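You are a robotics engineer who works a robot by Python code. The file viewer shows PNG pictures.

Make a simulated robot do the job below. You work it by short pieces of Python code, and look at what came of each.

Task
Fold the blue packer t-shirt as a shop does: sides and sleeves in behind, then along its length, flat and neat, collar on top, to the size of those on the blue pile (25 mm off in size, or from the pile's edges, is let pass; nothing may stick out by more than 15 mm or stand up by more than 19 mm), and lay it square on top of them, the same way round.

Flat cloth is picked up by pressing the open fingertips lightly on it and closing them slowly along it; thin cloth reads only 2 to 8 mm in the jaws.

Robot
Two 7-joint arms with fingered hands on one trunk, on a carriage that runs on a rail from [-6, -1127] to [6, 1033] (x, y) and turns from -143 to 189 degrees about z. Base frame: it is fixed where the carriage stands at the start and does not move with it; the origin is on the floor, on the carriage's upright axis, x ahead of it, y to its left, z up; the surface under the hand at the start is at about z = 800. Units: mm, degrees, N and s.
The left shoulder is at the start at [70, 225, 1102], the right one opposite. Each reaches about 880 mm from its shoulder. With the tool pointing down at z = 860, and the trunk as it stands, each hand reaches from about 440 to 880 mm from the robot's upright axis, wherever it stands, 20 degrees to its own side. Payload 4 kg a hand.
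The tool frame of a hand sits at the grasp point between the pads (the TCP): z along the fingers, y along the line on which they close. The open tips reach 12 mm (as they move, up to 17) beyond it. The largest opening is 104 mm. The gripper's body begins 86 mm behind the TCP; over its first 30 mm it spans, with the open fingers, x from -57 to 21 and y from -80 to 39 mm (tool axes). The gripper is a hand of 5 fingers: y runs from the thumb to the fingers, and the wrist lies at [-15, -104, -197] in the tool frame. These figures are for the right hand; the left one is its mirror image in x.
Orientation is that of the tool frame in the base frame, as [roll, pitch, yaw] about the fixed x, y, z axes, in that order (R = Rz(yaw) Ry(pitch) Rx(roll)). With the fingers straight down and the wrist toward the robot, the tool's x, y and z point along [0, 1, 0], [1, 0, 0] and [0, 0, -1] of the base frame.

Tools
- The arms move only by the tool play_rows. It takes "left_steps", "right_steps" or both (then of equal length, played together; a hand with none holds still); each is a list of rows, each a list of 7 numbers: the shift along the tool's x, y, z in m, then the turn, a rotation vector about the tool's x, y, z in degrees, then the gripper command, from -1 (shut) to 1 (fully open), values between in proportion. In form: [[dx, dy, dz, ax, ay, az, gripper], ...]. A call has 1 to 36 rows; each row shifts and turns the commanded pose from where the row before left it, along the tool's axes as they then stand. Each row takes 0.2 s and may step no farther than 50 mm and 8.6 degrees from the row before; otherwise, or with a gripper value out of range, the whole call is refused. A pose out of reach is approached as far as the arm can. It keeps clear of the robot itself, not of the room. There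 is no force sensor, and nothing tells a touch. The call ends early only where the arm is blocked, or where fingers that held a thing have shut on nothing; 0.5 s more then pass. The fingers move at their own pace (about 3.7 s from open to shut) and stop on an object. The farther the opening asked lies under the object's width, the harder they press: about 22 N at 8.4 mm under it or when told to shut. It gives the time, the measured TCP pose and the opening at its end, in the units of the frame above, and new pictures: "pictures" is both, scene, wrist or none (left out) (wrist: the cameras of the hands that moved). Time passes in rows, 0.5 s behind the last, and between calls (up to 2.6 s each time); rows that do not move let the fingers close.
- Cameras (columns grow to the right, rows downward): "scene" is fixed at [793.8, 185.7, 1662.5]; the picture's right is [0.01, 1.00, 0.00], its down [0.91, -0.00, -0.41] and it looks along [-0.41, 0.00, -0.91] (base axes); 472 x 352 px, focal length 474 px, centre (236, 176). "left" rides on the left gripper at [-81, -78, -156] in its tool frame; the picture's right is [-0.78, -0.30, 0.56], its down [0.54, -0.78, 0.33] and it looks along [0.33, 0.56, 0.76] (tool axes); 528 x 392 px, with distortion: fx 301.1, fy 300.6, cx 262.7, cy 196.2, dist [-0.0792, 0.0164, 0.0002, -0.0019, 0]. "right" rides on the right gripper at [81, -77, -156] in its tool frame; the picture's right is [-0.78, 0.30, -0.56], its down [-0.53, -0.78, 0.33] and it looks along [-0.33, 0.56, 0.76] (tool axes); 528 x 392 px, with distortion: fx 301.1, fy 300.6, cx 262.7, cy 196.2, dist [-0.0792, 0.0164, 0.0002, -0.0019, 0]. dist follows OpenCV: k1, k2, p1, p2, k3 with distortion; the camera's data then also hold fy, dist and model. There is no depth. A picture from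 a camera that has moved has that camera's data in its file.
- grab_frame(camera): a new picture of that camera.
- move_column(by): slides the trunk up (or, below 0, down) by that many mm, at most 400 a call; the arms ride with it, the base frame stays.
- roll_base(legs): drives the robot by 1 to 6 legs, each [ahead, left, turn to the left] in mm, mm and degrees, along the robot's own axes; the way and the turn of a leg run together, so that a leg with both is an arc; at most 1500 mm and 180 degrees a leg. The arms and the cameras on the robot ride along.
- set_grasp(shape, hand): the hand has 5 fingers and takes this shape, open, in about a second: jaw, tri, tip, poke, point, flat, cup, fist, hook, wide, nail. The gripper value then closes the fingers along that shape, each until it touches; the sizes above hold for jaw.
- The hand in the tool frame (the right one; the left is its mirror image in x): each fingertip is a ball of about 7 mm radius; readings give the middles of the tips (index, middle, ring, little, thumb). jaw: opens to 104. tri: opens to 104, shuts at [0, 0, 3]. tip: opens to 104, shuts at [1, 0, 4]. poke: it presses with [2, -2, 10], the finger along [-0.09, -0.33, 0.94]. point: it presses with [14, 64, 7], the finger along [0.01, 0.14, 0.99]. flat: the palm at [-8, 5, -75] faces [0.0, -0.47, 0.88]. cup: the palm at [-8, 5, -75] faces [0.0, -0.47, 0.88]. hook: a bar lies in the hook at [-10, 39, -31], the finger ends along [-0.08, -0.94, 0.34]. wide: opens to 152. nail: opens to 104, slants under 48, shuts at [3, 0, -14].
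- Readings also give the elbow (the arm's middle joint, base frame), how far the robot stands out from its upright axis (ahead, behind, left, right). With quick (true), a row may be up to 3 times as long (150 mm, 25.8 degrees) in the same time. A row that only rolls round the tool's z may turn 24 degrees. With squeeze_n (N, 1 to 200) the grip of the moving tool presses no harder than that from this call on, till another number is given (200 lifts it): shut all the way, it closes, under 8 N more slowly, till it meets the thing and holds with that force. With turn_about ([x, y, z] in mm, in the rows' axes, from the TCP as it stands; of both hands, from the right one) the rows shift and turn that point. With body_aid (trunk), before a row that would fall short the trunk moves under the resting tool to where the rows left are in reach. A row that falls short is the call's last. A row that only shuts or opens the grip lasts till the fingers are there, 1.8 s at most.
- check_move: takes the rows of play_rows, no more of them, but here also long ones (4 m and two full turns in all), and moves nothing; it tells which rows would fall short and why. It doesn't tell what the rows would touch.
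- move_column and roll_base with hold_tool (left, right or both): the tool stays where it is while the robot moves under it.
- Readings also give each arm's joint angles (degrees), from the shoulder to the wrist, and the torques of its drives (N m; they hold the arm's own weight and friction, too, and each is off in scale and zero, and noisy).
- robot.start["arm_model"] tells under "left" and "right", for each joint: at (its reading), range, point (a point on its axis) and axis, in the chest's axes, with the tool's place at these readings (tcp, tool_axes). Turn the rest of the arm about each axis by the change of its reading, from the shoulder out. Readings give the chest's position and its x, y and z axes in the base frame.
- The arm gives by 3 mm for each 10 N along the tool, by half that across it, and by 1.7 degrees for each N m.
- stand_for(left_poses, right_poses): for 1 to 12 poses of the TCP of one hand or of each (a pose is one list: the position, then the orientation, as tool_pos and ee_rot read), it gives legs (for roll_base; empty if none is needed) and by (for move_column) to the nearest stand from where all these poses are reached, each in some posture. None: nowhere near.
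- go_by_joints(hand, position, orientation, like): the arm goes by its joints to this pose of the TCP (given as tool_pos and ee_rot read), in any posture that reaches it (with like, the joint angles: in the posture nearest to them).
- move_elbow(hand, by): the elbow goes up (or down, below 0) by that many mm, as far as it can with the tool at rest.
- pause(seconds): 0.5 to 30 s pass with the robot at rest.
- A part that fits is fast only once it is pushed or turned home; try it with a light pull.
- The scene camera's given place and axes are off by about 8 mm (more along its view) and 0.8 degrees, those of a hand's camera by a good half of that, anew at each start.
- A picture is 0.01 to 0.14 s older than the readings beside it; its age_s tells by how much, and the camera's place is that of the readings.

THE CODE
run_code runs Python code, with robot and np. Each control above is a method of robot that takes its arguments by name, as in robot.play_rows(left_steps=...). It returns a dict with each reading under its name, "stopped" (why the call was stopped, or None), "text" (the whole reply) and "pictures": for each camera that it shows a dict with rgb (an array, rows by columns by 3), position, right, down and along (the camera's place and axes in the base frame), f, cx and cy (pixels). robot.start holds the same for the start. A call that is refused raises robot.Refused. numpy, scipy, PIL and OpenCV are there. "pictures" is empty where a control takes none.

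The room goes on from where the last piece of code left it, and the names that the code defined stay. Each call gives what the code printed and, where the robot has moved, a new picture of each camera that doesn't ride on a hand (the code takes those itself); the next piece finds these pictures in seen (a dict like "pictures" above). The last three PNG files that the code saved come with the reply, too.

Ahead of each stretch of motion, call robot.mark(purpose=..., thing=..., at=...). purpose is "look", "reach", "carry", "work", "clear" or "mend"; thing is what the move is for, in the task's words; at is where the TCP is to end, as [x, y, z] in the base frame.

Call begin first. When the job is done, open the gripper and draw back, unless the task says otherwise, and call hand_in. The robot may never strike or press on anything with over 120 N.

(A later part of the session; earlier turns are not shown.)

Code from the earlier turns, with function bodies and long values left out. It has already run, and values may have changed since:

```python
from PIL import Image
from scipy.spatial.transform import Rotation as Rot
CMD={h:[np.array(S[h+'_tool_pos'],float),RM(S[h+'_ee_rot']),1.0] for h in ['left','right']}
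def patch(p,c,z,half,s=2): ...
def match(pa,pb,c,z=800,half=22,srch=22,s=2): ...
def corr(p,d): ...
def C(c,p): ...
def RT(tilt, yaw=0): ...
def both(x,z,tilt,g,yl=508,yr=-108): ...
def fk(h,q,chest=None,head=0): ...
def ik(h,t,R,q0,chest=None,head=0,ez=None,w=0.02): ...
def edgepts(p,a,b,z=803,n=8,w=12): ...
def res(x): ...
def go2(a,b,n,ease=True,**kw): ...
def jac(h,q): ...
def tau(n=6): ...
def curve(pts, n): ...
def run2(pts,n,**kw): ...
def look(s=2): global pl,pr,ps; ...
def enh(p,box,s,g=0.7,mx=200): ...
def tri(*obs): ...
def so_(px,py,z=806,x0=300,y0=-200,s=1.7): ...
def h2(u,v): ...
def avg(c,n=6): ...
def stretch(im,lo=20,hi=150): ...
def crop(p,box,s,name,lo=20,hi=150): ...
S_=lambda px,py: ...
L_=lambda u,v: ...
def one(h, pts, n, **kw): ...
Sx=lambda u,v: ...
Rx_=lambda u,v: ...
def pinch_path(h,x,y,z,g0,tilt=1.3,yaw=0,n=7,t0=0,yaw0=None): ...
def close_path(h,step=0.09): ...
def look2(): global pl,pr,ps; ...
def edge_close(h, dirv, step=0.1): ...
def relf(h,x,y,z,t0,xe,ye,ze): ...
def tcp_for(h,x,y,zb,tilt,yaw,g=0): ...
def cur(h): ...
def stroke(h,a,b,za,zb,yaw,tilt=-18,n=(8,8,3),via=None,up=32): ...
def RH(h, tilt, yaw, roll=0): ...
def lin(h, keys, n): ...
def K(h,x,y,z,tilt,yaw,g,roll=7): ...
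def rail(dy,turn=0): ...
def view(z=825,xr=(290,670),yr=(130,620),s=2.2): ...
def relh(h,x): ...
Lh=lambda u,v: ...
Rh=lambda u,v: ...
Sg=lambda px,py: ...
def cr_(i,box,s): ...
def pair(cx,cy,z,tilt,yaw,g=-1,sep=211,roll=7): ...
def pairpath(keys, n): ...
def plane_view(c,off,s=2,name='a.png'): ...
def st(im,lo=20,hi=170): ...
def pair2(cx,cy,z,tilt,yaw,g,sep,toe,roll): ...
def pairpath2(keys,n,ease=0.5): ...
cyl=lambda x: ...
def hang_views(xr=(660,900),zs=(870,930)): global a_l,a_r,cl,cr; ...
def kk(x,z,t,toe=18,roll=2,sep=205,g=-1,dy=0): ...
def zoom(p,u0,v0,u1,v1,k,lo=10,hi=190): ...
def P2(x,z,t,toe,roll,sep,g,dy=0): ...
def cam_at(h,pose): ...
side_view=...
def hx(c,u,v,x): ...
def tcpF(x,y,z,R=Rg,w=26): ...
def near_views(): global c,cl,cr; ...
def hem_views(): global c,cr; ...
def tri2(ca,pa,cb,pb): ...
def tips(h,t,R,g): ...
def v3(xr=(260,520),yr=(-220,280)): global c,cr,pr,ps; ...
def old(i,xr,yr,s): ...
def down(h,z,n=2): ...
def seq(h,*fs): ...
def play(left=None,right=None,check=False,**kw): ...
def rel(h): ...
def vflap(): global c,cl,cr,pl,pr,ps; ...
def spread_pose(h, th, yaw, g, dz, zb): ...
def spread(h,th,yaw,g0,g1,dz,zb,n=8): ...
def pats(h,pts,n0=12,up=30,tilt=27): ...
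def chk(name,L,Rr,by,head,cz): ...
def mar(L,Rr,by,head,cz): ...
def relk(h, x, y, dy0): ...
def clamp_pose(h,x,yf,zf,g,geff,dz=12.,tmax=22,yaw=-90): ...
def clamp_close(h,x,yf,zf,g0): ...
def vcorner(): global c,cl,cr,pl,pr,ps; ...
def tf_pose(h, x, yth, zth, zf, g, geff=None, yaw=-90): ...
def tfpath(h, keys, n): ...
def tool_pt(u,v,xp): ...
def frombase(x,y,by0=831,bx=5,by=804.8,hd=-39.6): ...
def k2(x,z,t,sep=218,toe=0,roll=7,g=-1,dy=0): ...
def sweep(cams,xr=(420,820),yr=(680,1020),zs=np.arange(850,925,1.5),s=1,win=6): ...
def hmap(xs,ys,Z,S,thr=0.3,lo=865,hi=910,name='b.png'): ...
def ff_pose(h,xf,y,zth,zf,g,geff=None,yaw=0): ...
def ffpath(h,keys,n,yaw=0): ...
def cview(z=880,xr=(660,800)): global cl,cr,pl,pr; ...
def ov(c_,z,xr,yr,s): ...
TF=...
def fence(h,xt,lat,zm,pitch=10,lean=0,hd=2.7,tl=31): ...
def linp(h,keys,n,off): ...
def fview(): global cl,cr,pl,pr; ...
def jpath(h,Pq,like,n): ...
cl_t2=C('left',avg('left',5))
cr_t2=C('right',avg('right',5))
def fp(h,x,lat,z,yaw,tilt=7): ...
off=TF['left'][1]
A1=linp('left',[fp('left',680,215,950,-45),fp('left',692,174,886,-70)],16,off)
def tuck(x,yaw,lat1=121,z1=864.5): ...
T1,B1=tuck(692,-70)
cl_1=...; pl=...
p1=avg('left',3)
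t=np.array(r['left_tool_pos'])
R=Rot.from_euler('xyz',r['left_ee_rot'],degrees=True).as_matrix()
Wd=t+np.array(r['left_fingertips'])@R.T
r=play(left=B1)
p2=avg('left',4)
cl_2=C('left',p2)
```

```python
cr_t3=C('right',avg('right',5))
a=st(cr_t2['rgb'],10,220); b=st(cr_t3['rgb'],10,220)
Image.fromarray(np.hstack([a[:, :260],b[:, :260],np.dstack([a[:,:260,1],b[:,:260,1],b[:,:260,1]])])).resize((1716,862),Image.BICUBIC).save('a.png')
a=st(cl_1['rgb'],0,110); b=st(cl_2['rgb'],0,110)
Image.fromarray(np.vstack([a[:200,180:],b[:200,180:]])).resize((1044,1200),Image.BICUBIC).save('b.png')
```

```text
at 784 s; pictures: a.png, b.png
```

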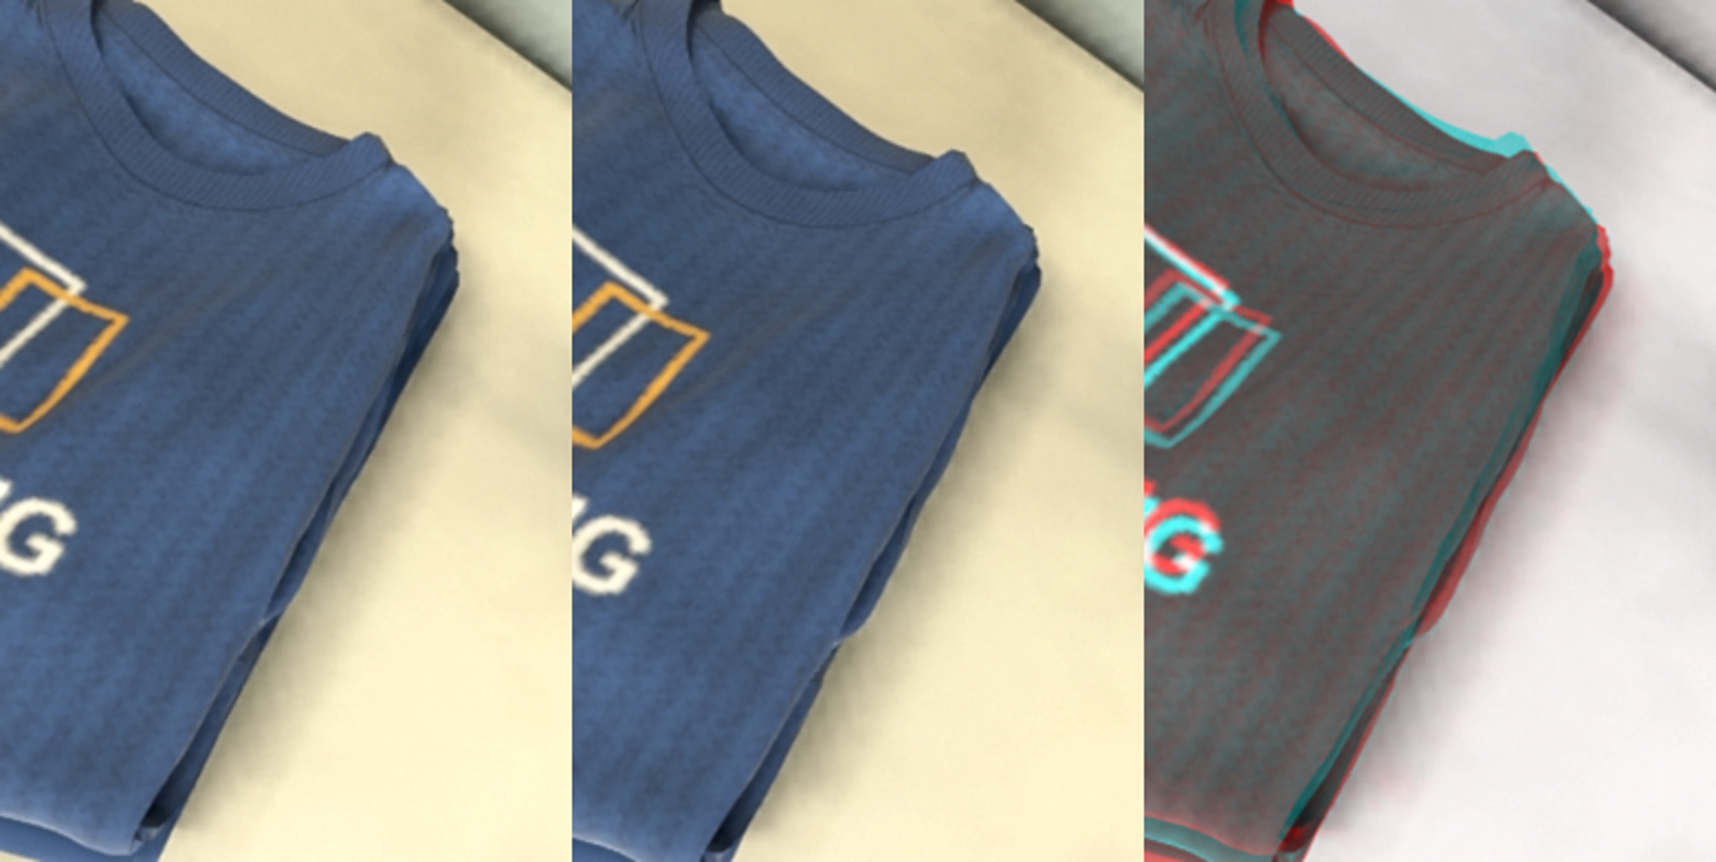

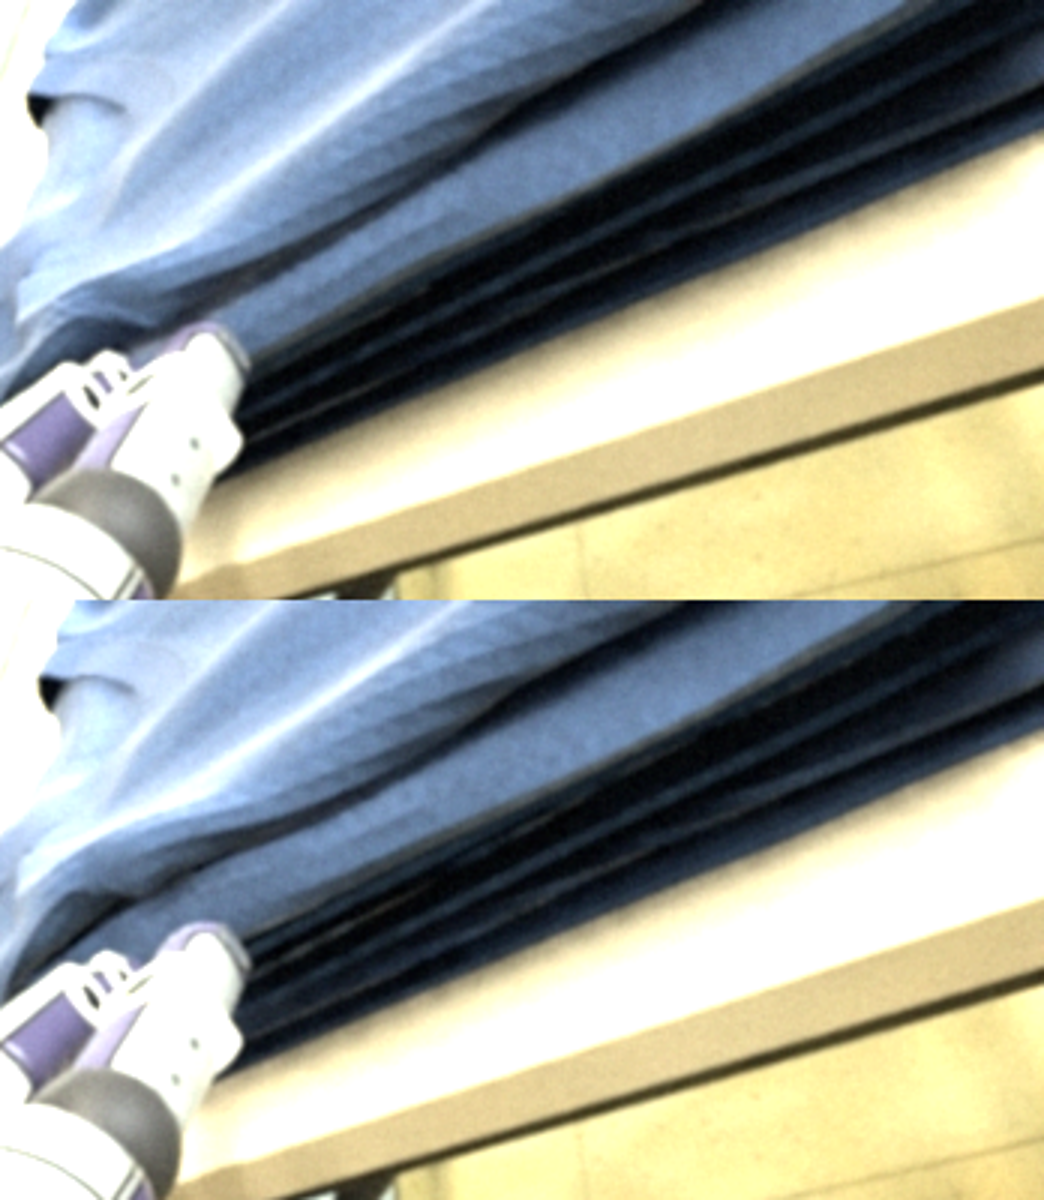

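```python
robot.mark(purpose='clear',thing='blue packer t-shirt, left fold',at=[590,1061,1000])
L=linp('left',[fp('left',680,215,950,-45),K('left',590,cyl(590)+215,1000,-8,0,1.0)],15,off)
r=play(left=L,check=True); print(r['text'][:30])
r=play(left=L)
cl_t3=C('left',avg('left',5)); print(np.round(cl_t3['position']))
Image.fromarray(np.hstack([ov(c_,868,(430,810),yr,3) for c_,yr in ((cl_t2,(900,1040)),(cl_t3,(900,1040)),(cr_t3,(670,810)))])).save('a.png')
Image.fromarray(np.hstack([st(cl_t3['rgb'],10,200),st(cr_t3['rgb'],10,200)])).resize((1584,588),Image.BICUBIC).save('h.png')
```

```text
every row is in reach
left fingertips at the last pose, as now bent (base frame): [[689.0, 1051.0, 1013.0], [699.0, 1073.0, 1005.0], [690.0, 1096.0, 1007.0], [670.0, 1119.0, 1020.0], [652.0, 1027.0, 1045.0]]
every row is in reach
left fin
t 788.0 stopped None
left [590.9, 1061.6, 1001.5] [-171.8, 7.0, 89.8] w 0.0 cmd [ 590.  1061.3 1000. ] q [95.2, 52.9, -113.5, 100.6, 67.1, -47.6, 60.9] tau [13.45, -0.79, 5.39, -0.87, -0.15, 0.57, -0.17] elb [297.0, 1311.0, 1316.0]
right [590.5, 636.6, 1000.7] [-171.8, -7.1, 90.1] w 0.0 cmd [ 590.   636.3 1000. ] q [111.9, 37.4, -138.6, 100.9, 70.3, -34.2, 77.6] tau [16.96, -0.78, 5.65, -1.35, -0.36, 0.27, -0.09] elb [337.0, 404.0, 1393.0]
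base [5.3, 830.6, -0.1] [5.2, 826.5, 1303.6]
[ 539. 1001. 1175.]
at 788 s; pictures: scene, a.png, h.png
```

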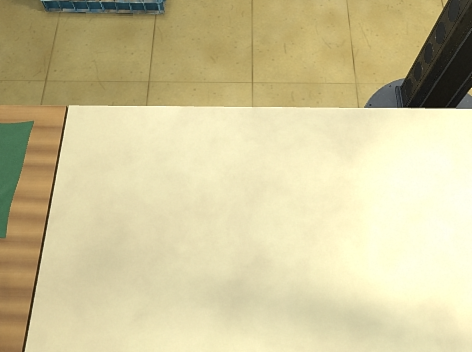

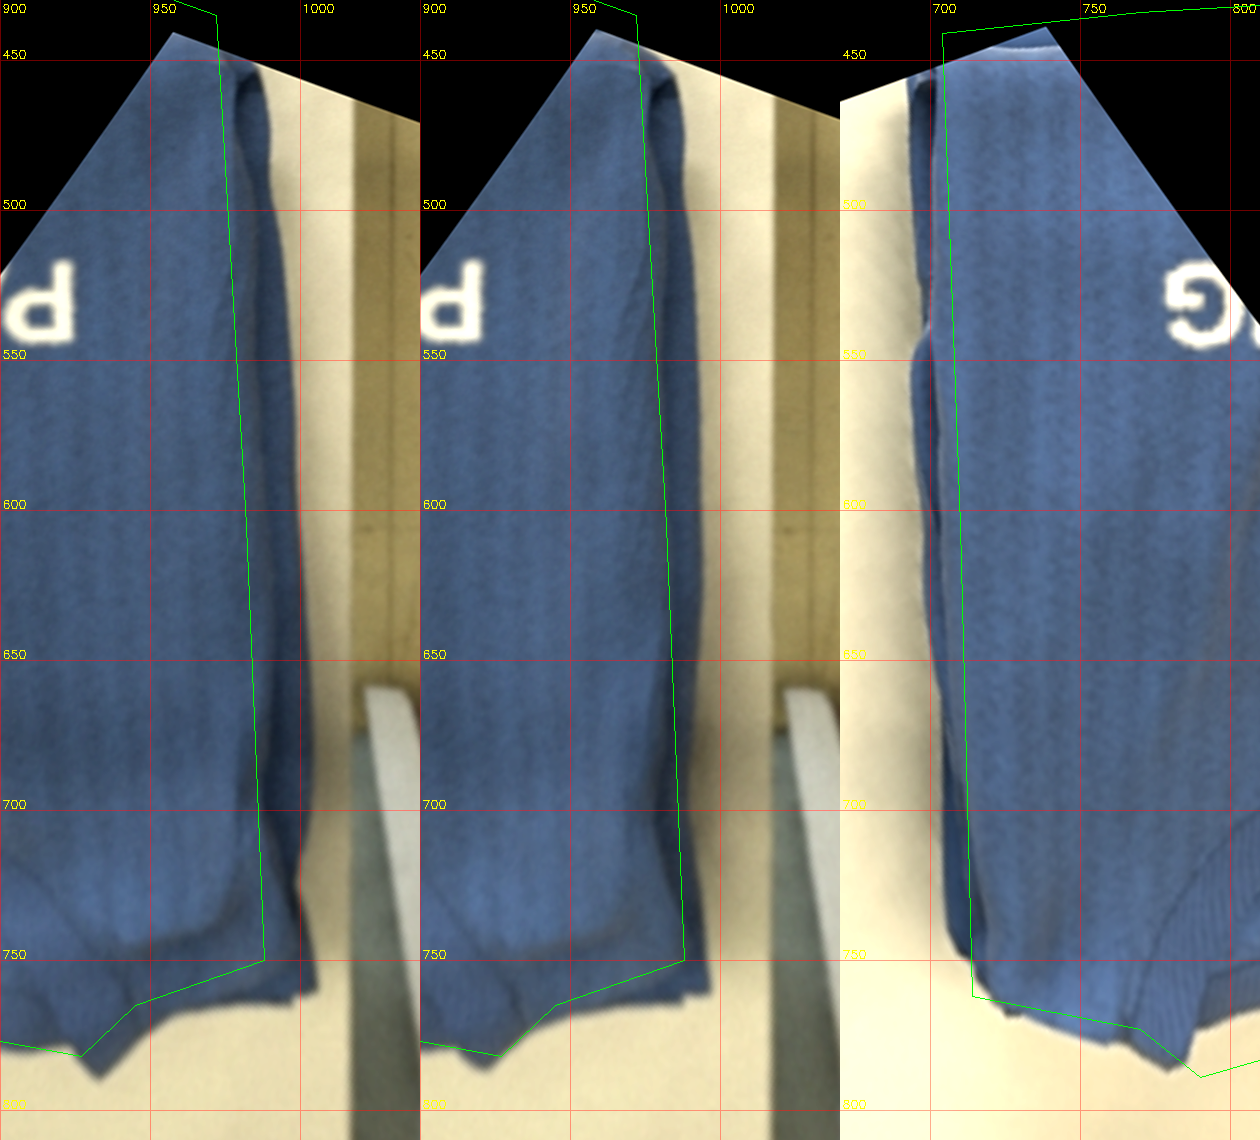

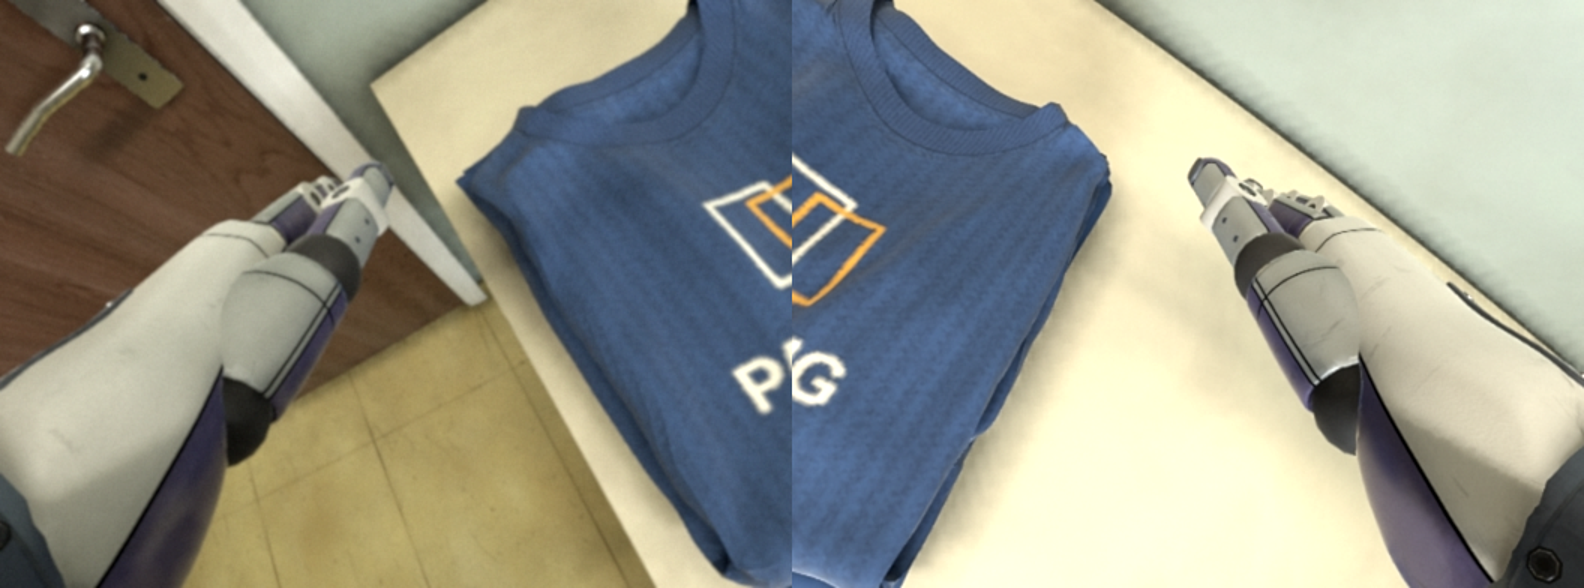

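```python
def tuck2(h,x,yaw,l0,l1,z1=865):
    s=1 if h=='left' else -1; o=TF[h][1]; old=list(CMD[h]); f=lambda l,z:fp(h,x,s*l,z,yaw)
    app=linp(h,[fp(h,x+20,s*215,950,yaw*0.62),f(l0+33,886)],16,o)
    CMD[h]=list(app[-1]); rows=linp(h,[f(l0+17,872),f(l0,867.5),f(l1,z1)],14,o)
    CMD[h]=list(rows[-1]); back=linp(h,[f(l1+2,z1+11),f(l0+9,z1+15),f(l0+33,886)],8,o)
    CMD[h]=old; return app,rows,back
AL,TL,BL=tuck2('left',580,-80,139,123); AR,TR,BR=tuck2('right',574,82,147,134)
r=play(left=AL+TL,right=AR+TR,check=True); print(r['text'][:700])
for h,A in (('left',AL),('right',AR)): print([tuple(int(v) for v in (w[0],w[1]-cyl(w[0]),w[2])) for w in [(lambda W:W[W[:,2].argmin()])(t+TF[h]@R.T) for t,R,g in A[::2]]])
```

```text
every row is in reach
left fingertips at the last pose, as now bent (base frame): [[556.0, 977.0, 870.0], [580.0, 970.0, 866.0], [601.0, 983.0, 870.0], [617.0, 1010.0, 879.0], [521.0, 1014.0, 888.0]]
right fingertips at the last pose, as now bent (base frame): [[551.0, 702.0, 867.0], [574.0, 711.0, 867.0], [595.0, 699.0, 870.0], [613.0, 672.0, 880.0], [516.0, 666.0, 887.0]]
every row is in reach
left fingertips at the last pose, as now bent (base frame): [[556.0, 977.0, 870.0], [580.0, 970.0, 866.0], [601.0, 983.0, 870.0], [617.0, 1010.0, 879.0], [521.0, 1014.0, 888.0]]
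right fingertips at the last pose, as now bent (base frame): [[551.0, 702.0, 867.0], [574.0, 711.0, 867.0], [595.0, 699.0, 870.0], [613.0, 672.0, 880.0], [516.0, 666.0, 887.0]]
[(690, 221, 1001), (669, 221, 996), (644, 221, 986), (621, 219, 972), (604, 216, 955), (592, 208, 936), (584, 193, 913), (580, 177, 893)]
[(689, -225, 1001), (667, -224, 996), (641, -222, 986), (616, -219, 972), (598, -216, 955), (586, -209, 936), (578, -197, 913), (574, -184, 893)]
at 788 s; pictures: scene
```

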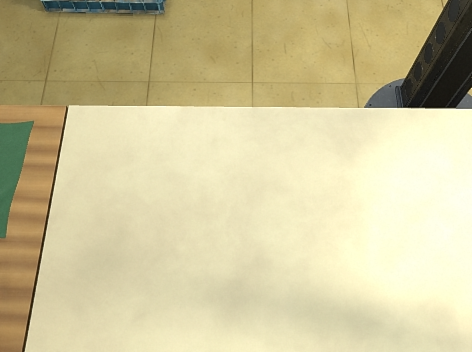

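```python
robot.mark(purpose='reach',thing='blue packer t-shirt, side folds',at=[int(v) for v in AL[-1][0]])
r=play(left=AL,right=AR)
cl_1=C('left',avg('left',4)); cr_1=C('right',avg('right',4))
robot.mark(purpose='work',thing='blue packer t-shirt, side folds',at=[int(v) for v in TL[-1][0]])
r=play(left=TL,right=TR)
robot.mark(purpose='clear',thing='blue packer t-shirt, side folds',at=[int(v) for v in BL[-1][0]])
r=play(left=BL,right=BR)
cl_2=C('left',avg('left',4)); cr_2=C('right',avg('right',4)); print(np.round(cl_2['position']),np.round(cr_2['position']))
Image.fromarray(np.vstack([np.hstack([side_view(c_,1,138,s=3,xr=(420,700),zr=(800,930)) for c_ in (cl_1,cl_2)]),np.hstack([side_view(c_,-1,143,s=3,xr=(420,700),zr=(800,930)) for c_ in (cr_1,cr_2)])])).save('b.png')
Image.fromarray(np.hstack([st(cl_2['rgb'],10,200),st(cr_2['rgb'],10,200)])).resize((1584,588),Image.BICUBIC).save('h.png')
```

```text
t 791.7 stopped None
left [551.7, 1118.9, 855.2] [172.7, 0.2, 10.0] w 0.0 cmd [ 551.4 1118.2  854.3] q [63.1, 52.5, -94.4, 66.7, 137.8, -51.2, -95.2] tau [13.58, 6.3, 4.61, -0.14, 0.6, -0.18, -0.14] elb [275.0, 1308.0, 1200.0]
right [549.6, 564.4, 854.9] [173.2, -0.2, 172.0] w 0.0 cmd [549.  564.2 854.3] q [63.7, 50.1, -94.8, 69.1, 134.6, -49.5, -91.9] tau [14.83, 3.9, 5.45, 1.62, 0.59, -0.04, 0.12] elb [282.0, 353.0, 1197.0]
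base [5.3, 830.7, -0.1] [5.1, 826.7, 1302.1]
t 795.2 stopped None
left [552.0, 1068.8, 834.7] [172.7, 0.1, 10.1] w 0.0 cmd [ 551.4 1069.2  833.3] q [62.2, 48.3, -96.2, 68.6, 136.5, -44.9, -92.0] tau [13.88, 5.54, 4.1, 0.3, 0.52, 0.04, -0.09] elb [289.0, 1291.0, 1188.0]
right [549.0, 610.4, 833.9] [173.0, -0.2, 171.9] w 0.0 cmd [549.  610.2 833.3] q [62.7, 45.6, -96.6, 69.8, 133.6, -44.1, -89.3] tau [14.54, 3.5, 6.09, 2.35, 0.71, -0.14, -0.02] elb [296.0, 372.0, 1184.0]
base [5.3, 830.6, -0.1] [5.1, 826.2, 1302.1]
t 797.6 stopped None
left [552.2, 1118.8, 855.2] [172.9, 0.1, 10.1] w 0.0 cmd [ 551.4 1118.2  854.3] q [63.9, 52.5, -95.8, 67.0, 138.5, -50.5, -95.4] tau [13.12, 7.3, 4.25, 0.19, 0.6, 0.01, -0.06] elb [276.0, 1308.0, 1202.0]
right [549.1, 564.5, 854.7] [173.0, -0.2, 171.9] w 0.0 cmd [549.  564.2 854.3] q [64.3, 50.2, -96.1, 69.2, 135.9, -49.1, -92.6] tau [14.99, 4.09, 5.67, 1.44, 0.74, -0.11, -0.01] elb [282.0, 352.0, 1199.0]
base [5.3, 830.7, -0.1] [5.1, 826.7, 1302.0]
[ 456. 1196. 1001.] [ 458.  485. 1002.]
at 798 s; pictures: scene, b.png, h.png
```

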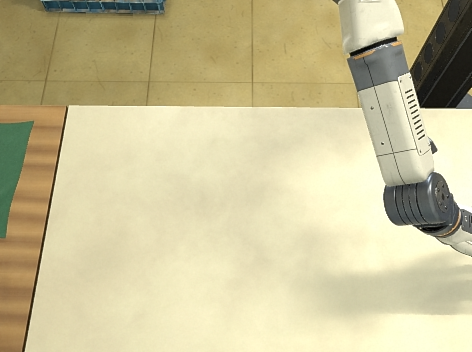

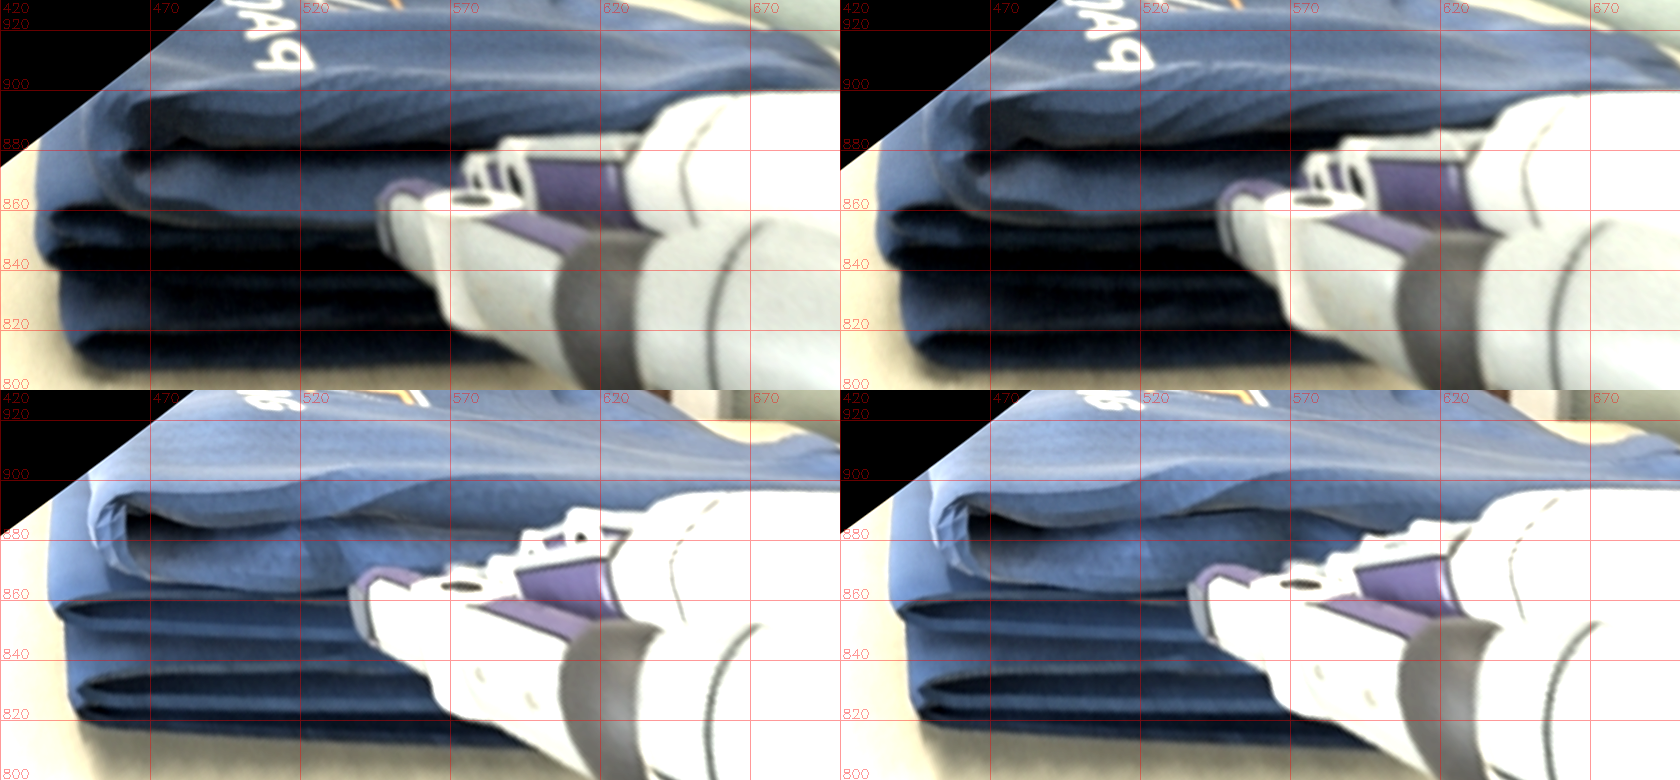

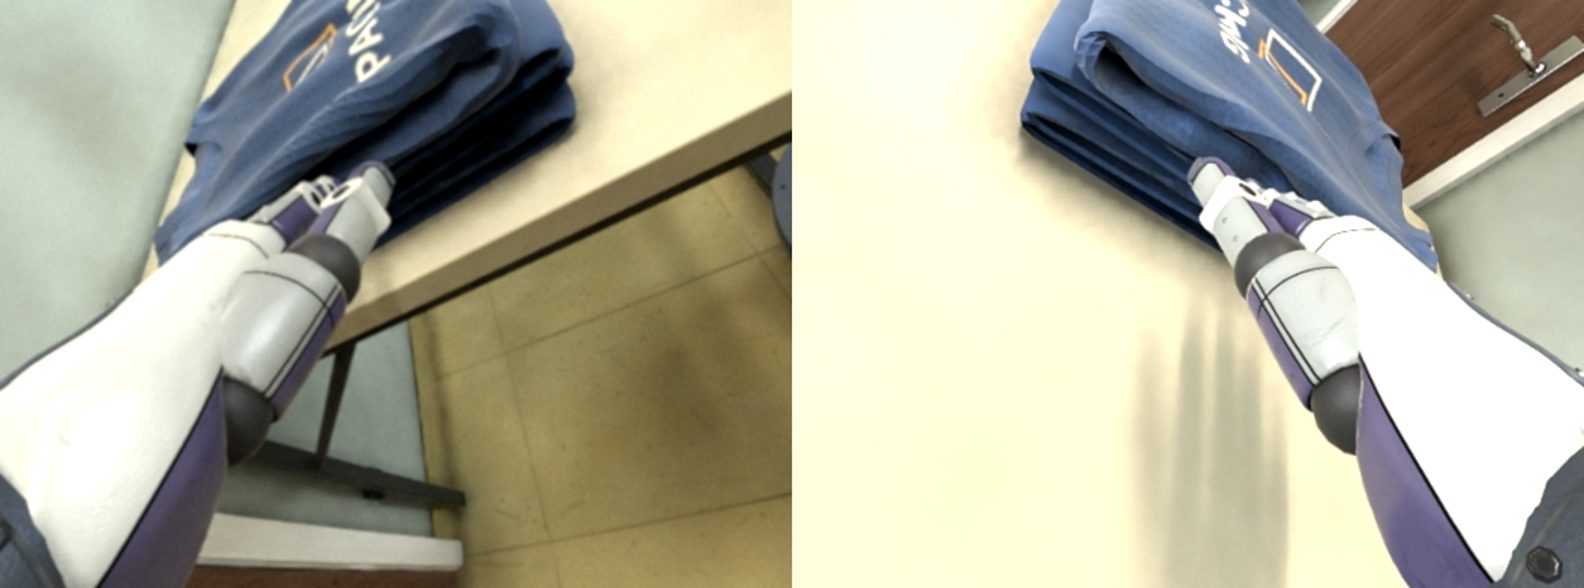

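```python
robot.mark(purpose='clear',thing='blue packer t-shirt',at=[545,1052,1010])
L=linp('left',[fp('left',600,215,950,-50),K('left',545,cyl(545)+208,1010,-12,0,1.0)],15,TF['left'][1])
Rr=linp('right',[fp('right',594,-215,950,50),K('right',545,cyl(545)-208,1010,-12,0,1.0)],15,TF['right'][1])
r=play(left=L,right=Rr,check=True); print(r['text'][:30])
r=play(left=L,right=Rr)
cl_t4=C('left',avg('left',6)); cr_t4=C('right',avg('right',6)); print(np.round(cl_t4['position']),np.round(cr_t4['position']))
Image.fromarray(np.hstack([ov(c_,868,(410,810),yr,2.7) for c_,yr in ((cr_t4,(670,880)),(cl_t4,(830,1040)))])).save('a.png')
Image.fromarray(np.hstack([st(cl_t4['rgb'],10,200),st(cr_t4['rgb'],10,200)])).resize((1584,588),Image.BICUBIC).save('h.png')
xs,ys,Z1,S1=sweep([cl_t4,cl_2,cr_t4],yr=(830,1020)); hmap(xs,ys,Z1,S1,0.3,name='b1.png')
xs,ys,Z2,S2=sweep([cr_t4,cr_2,cl_t4],yr=(680,870)); hmap(xs,ys,Z2,S2,0.3,name='b2.png')
Image.fromarray(np.hstack([np.array(Image.open(n)) for n in ('b2.png','b1.png')])).save('b.png')
Image.open('a.png').save('a.png'); Image.open('h.png').save('h.png')
```

```text
every row is in reach
left fingertips at the last pose, as now bent (base frame): [[645.0, 1041.0, 1017.0], [653.0, 1063.0, 1006.0], [645.0, 1086.0, 1010.0], [626.0, 1109.0, 1024.0], [610.0, 1017.0, 1050.0]]
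right fingertips at the last pose, as now bent (base frame): [[642.0, 647.0, 1014.0], [654.0, 626.0, 1006.0], [646.0, 603.0, 1009.0], [627.0, 579.0, 1024.0], [610.0, 673.0, 1050.0]]
every row is in reach
left fin
t 801.1 stopped None
left [545.7, 1052.5, 1011.1] [-168.0, 7.1, 90.1] w 0.0 cmd [ 545.  1052.2 1010. ] q [97.3, 56.1, -113.3, 108.6, 68.9, -52.9, 63.1] tau [12.53, -0.03, 5.27, -0.39, -0.14, 0.54, -0.18] elb [281.0, 1322.0, 1320.0]
right [546.1, 636.4, 1010.6] [-168.0, -7.1, 89.9] w 0.0 cmd [ 545.   636.2 1010. ] q [93.7, 51.2, -108.8, 108.6, 66.3, -56.2, 67.8] tau [14.55, 0.31, 7.04, 0.33, -0.41, 0.49, -0.13] elb [301.0, 347.0, 1310.0]
base [5.3, 830.6, -0.1] [5.3, 826.6, 1301.4]
[ 505.  992. 1188.] [ 505.  695. 1189.]
at 801 s; pictures: scene, b.png, a.png, h.png
```

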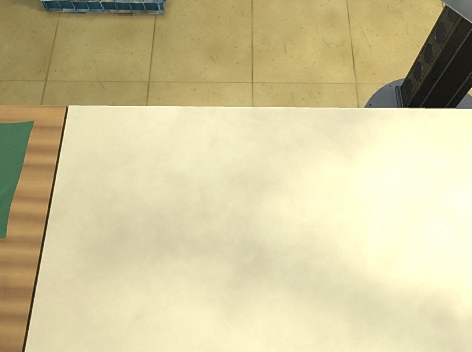

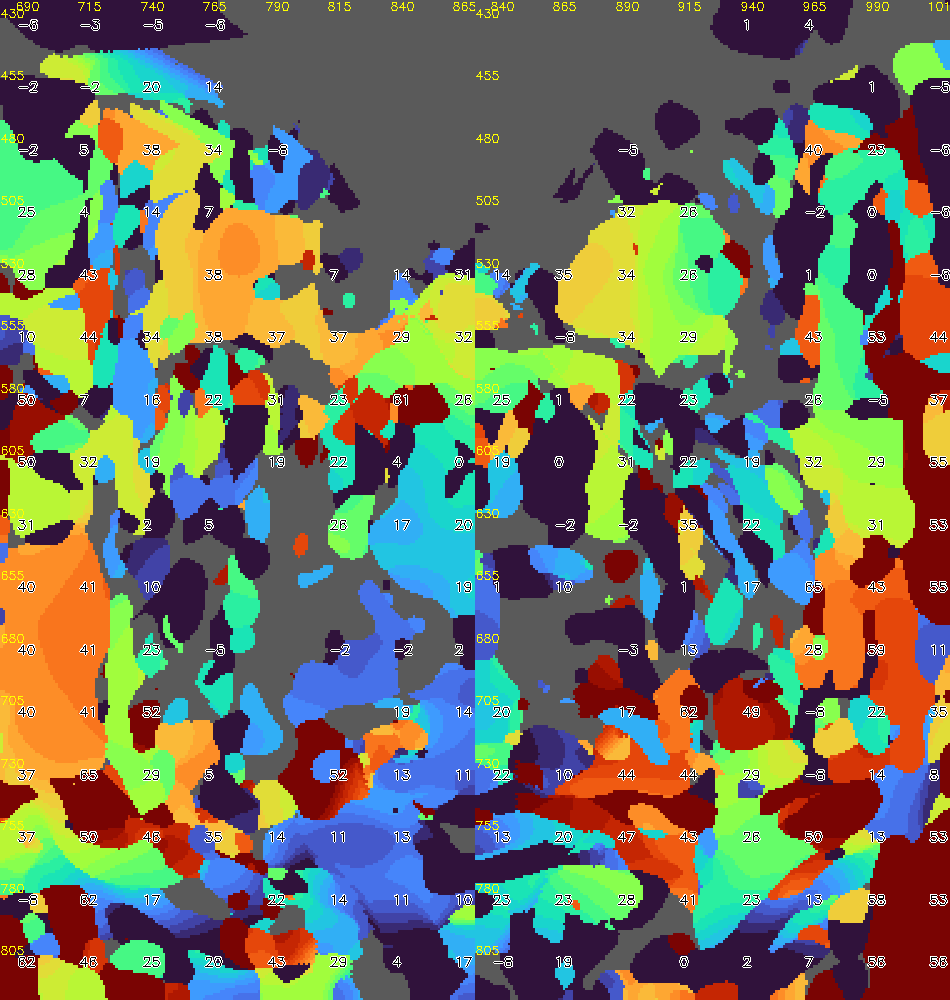

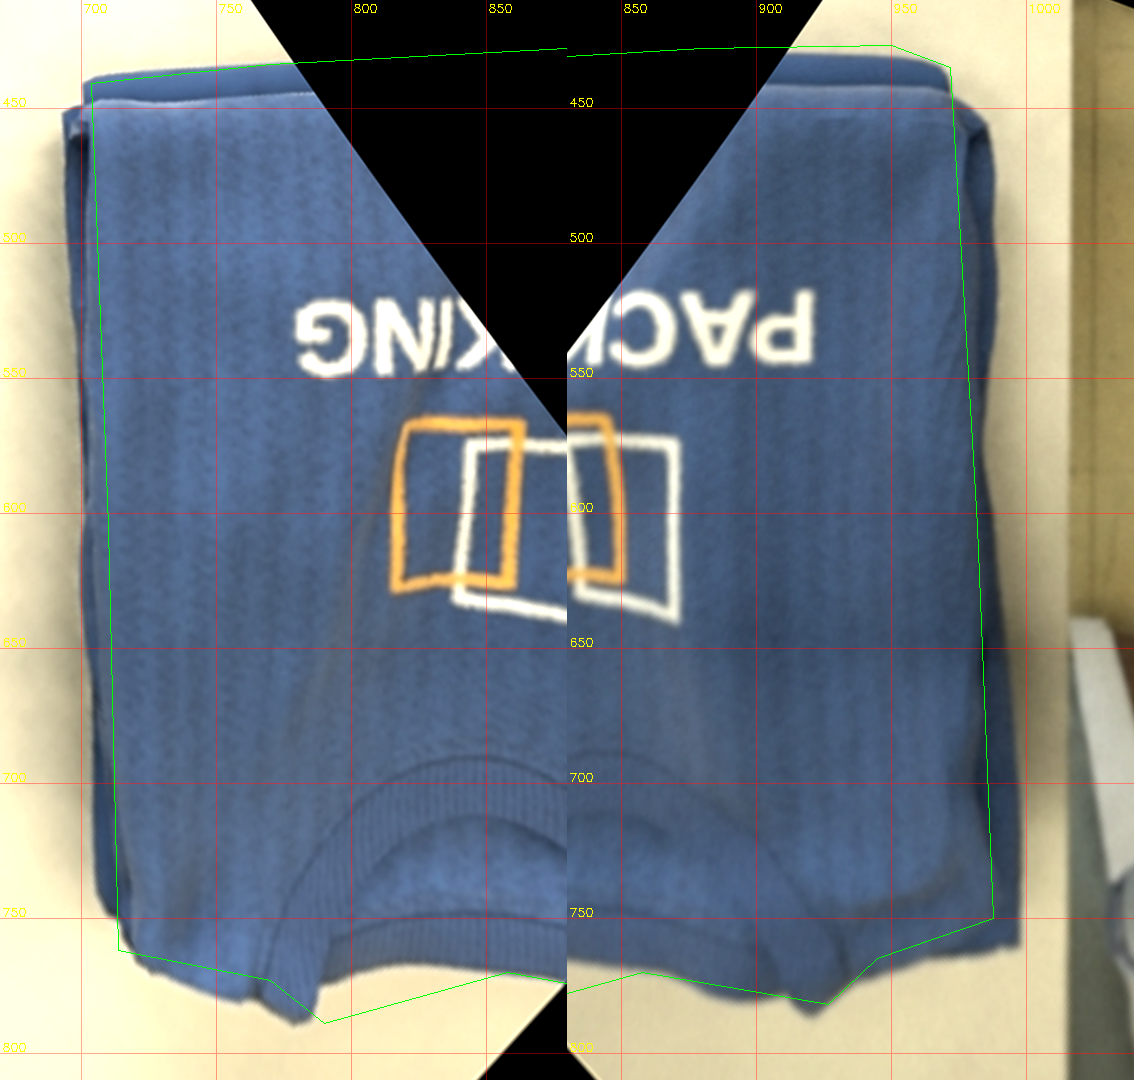

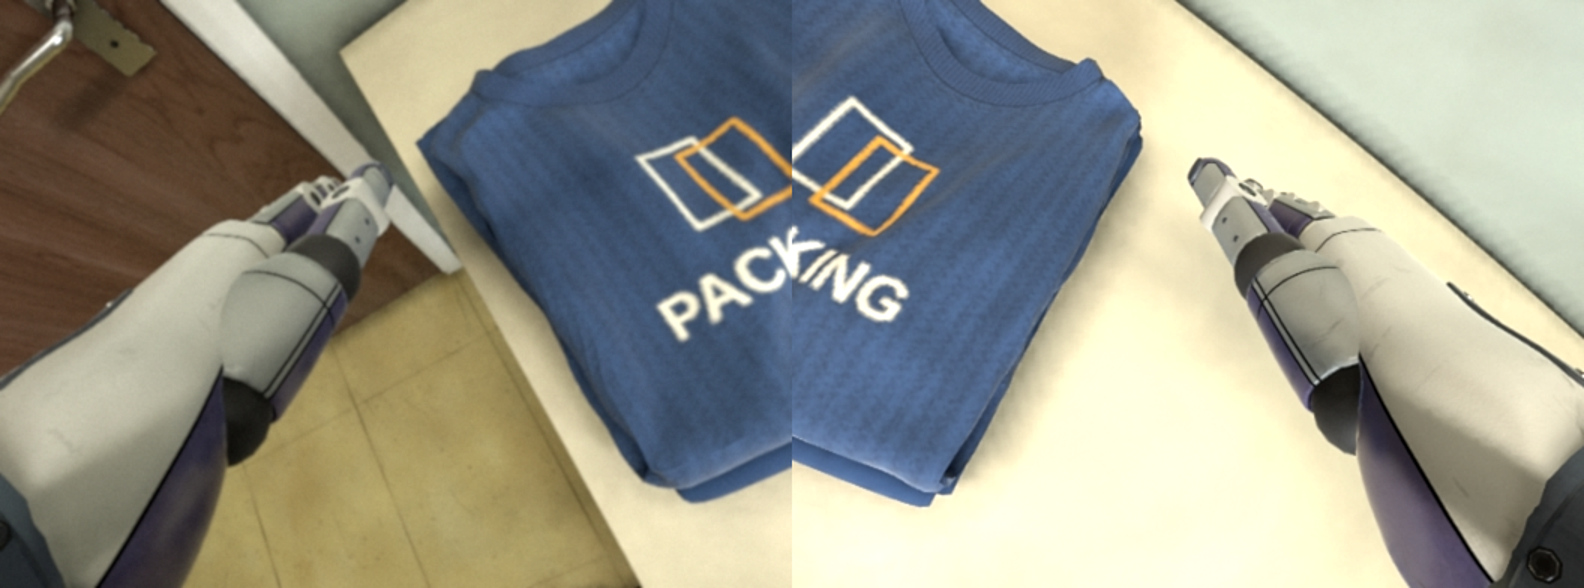

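```python
def fq(h,x,y,z,yaw=0,tilt=14):
    R=RT(tilt,yaw); return (np.array([x,y,z],float)-R@TF[h][1],R,1.0)
def press(h,x,y,zlow,yaw=0,tilt=14,n0=12,zup=925):
    o=TF[h][1]; old=list(CMD[h])
    a=linp(h,[fq(h,x,y,zup,yaw,tilt)],n0,o); CMD[h]=list(a[-1])
    d=linp(h,[fq(h,x,y,zlow,yaw,tilt)],7,o); d+=[d[-1]]*3; CMD[h]=list(d[-1])
    u=linp(h,[fq(h,x,y,zup,yaw,tilt)],4,o); CMD[h]=old
    return a,d,u
aL,dL,uL=press('left',466,950,864,2); aR,dR,uR=press('right',468,731,864,2)
r=play(left=aL+dL+uL,right=aR+dR+uR,check=True); print(r['text'][:600])
print(np.round(dL[-1][0]),np.round(dR[-1][0]))
```

```text
every row is in reach
left fingertips at the last pose, as now bent (base frame): [[455.0, 927.0, 930.0], [465.0, 951.0, 926.0], [455.0, 972.0, 929.0], [430.0, 992.0, 935.0], [412.0, 898.0, 941.0]]
right fingertips at the last pose, as now bent (base frame): [[454.0, 752.0, 926.0], [468.0, 731.0, 927.0], [459.0, 708.0, 928.0], [434.0, 685.0, 935.0], [410.0, 781.0, 941.0]]
every row is in reach
left fingertips at the last pose, as now bent (base frame): [[455.0, 927.0, 930.0], [465.0, 951.0, 926.0], [455.0, 972.0, 929.0], [430.0, 992.0, 935.0], [412.0, 898.0, 941.0]]
right fingertips at the last pose, as now bent (base frame): [[454.0, 752.0, 926.0], [468.0, 731.0, 927.0], [459.0, 708.0, 928.0], [434.0, 685.0, 935.0], [410.0, 781.0, 941.0]]
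[367. 936. 820.] [369. 738. 820.]
at 801 s; pictures: scene
```

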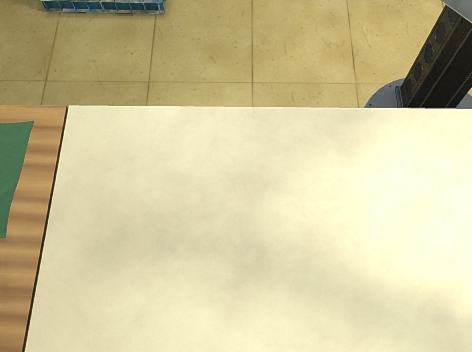

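```python
robot.mark(purpose='reach',thing='blue packer t-shirt, folded end',at=[int(v) for v in aL[-1][0]])
r=play(left=aL,right=aR)
cl_1=C('left',avg('left',4)); cr_1=C('right',avg('right',4))
robot.mark(purpose='work',thing='blue packer t-shirt, folded end',at=[int(v) for v in dL[-1][0]])
r=play(left=dL,right=dR)
for h in ('left','right'):
    t=np.array(r[h+'_tool_pos']); R=Rot.from_euler('xyz',r[h+'_ee_rot'],degrees=True).as_matrix(); Wd=t+np.array(r[h+'_fingertips'])@R.T
    print(h,np.round(Wd).tolist())
p1=[avg(h,2) for h in ('left','right')]
r=play(left=uL,right=uR)
cl_2=C('left',avg('left',4)); cr_2=C('right',avg('right',4)); print(np.round(cl_2['position']),np.round(cr_2['position']))
Image.fromarray(np.vstack([np.hstack([st(c_['rgb'],10,200)[:300] for c_ in cs]) for cs in ((cl_1,cr_1),p1,(cl_2,cr_2))])).resize((1373,1170),Image.BICUBIC).save('h.png')
```

```text
t 804.0 stopped None
left [367.5, 936.1, 881.9] [166.1, 0.2, 92.2] w 0.0 cmd [367.3 935.8 880.9] q [61.3, 34.5, -124.3, 131.1, -8.7, -97.9, 118.7] tau [9.48, 2.01, 2.96, 2.33, -0.51, -0.41, -0.12] elb [325.0, 1229.0, 1154.0]
right [368.4, 738.5, 882.0] [166.0, 0.1, 91.9] w 0.0 cmd [368.5 738.2 880.9] q [61.1, 32.0, -123.2, 130.0, -8.9, -95.9, 115.5] tau [11.56, 1.72, 4.18, 5.01, -0.86, -0.37, -0.04] elb [328.0, 434.0, 1149.0]
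base [5.3, 830.7, -0.1] [5.0, 826.9, 1302.6]
t 806.5 stopped None
left [368.4, 934.9, 825.2] [164.6, 0.2, 92.0] w 0.0 cmd [367.3 935.8 819.9] q [53.3, 33.5, -123.5, 120.9, -16.1, -93.0, 119.9] tau [6.72, 2.99, 1.03, 1.8, 0.71, 0.4, -0.17] elb [305.0, 1224.0, 1118.0]
right [368.7, 738.8, 823.6] [164.9, 0.0, 91.9] w 95.9 cmd [368.5 738.2 819.9] q [55.6, 29.8, -125.7, 119.7, -14.7, -91.3, 119.4] tau [8.23, 1.05, 1.9, 4.83, 0.2, 0.14, -0.09] elb [317.0, 446.0, 1121.0]
base [5.3, 830.6, -0.1] [3.4, 826.4, 1302.3]
left [[456.0, 927.0, 874.0], [466.0, 949.0, 874.0], [454.0, 971.0, 874.0], [429.0, 991.0, 879.0], [412.0, 897.0, 885.0]]
right [[456.0, 753.0, 878.0], [467.0, 733.0, 874.0], [459.0, 708.0, 872.0], [435.0, 686.0, 879.0], [409.0, 781.0, 884.0]]
t 808.2 stopped None
left [367.8, 936.3, 882.4] [166.2, 0.1, 92.1] w 95.9 cmd [367.3 935.8 880.9] q [58.6, 36.1, -121.1, 131.3, -10.0, -97.3, 115.7] tau [9.57, 3.17, 2.98, 2.73, -0.55, -0.49, -0.15] elb [314.0, 1237.0, 1145.0]
right [368.4, 737.9, 882.0] [166.1, 0.0, 91.9] w 0.0 cmd [368.5 738.2 880.9] q [61.0, 32.2, -123.1, 130.1, -8.9, -95.8, 115.3] tau [10.55, 1.36, 3.68, 4.64, -0.83, -0.37, -0.04] elb [328.0, 433.0, 1149.0]
base [5.3, 830.6, -0.1] [5.1, 826.7, 1302.4]
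[ 262.  851. 1016.] [ 255.  815. 1017.]
at 808 s; pictures: scene, h.png
```

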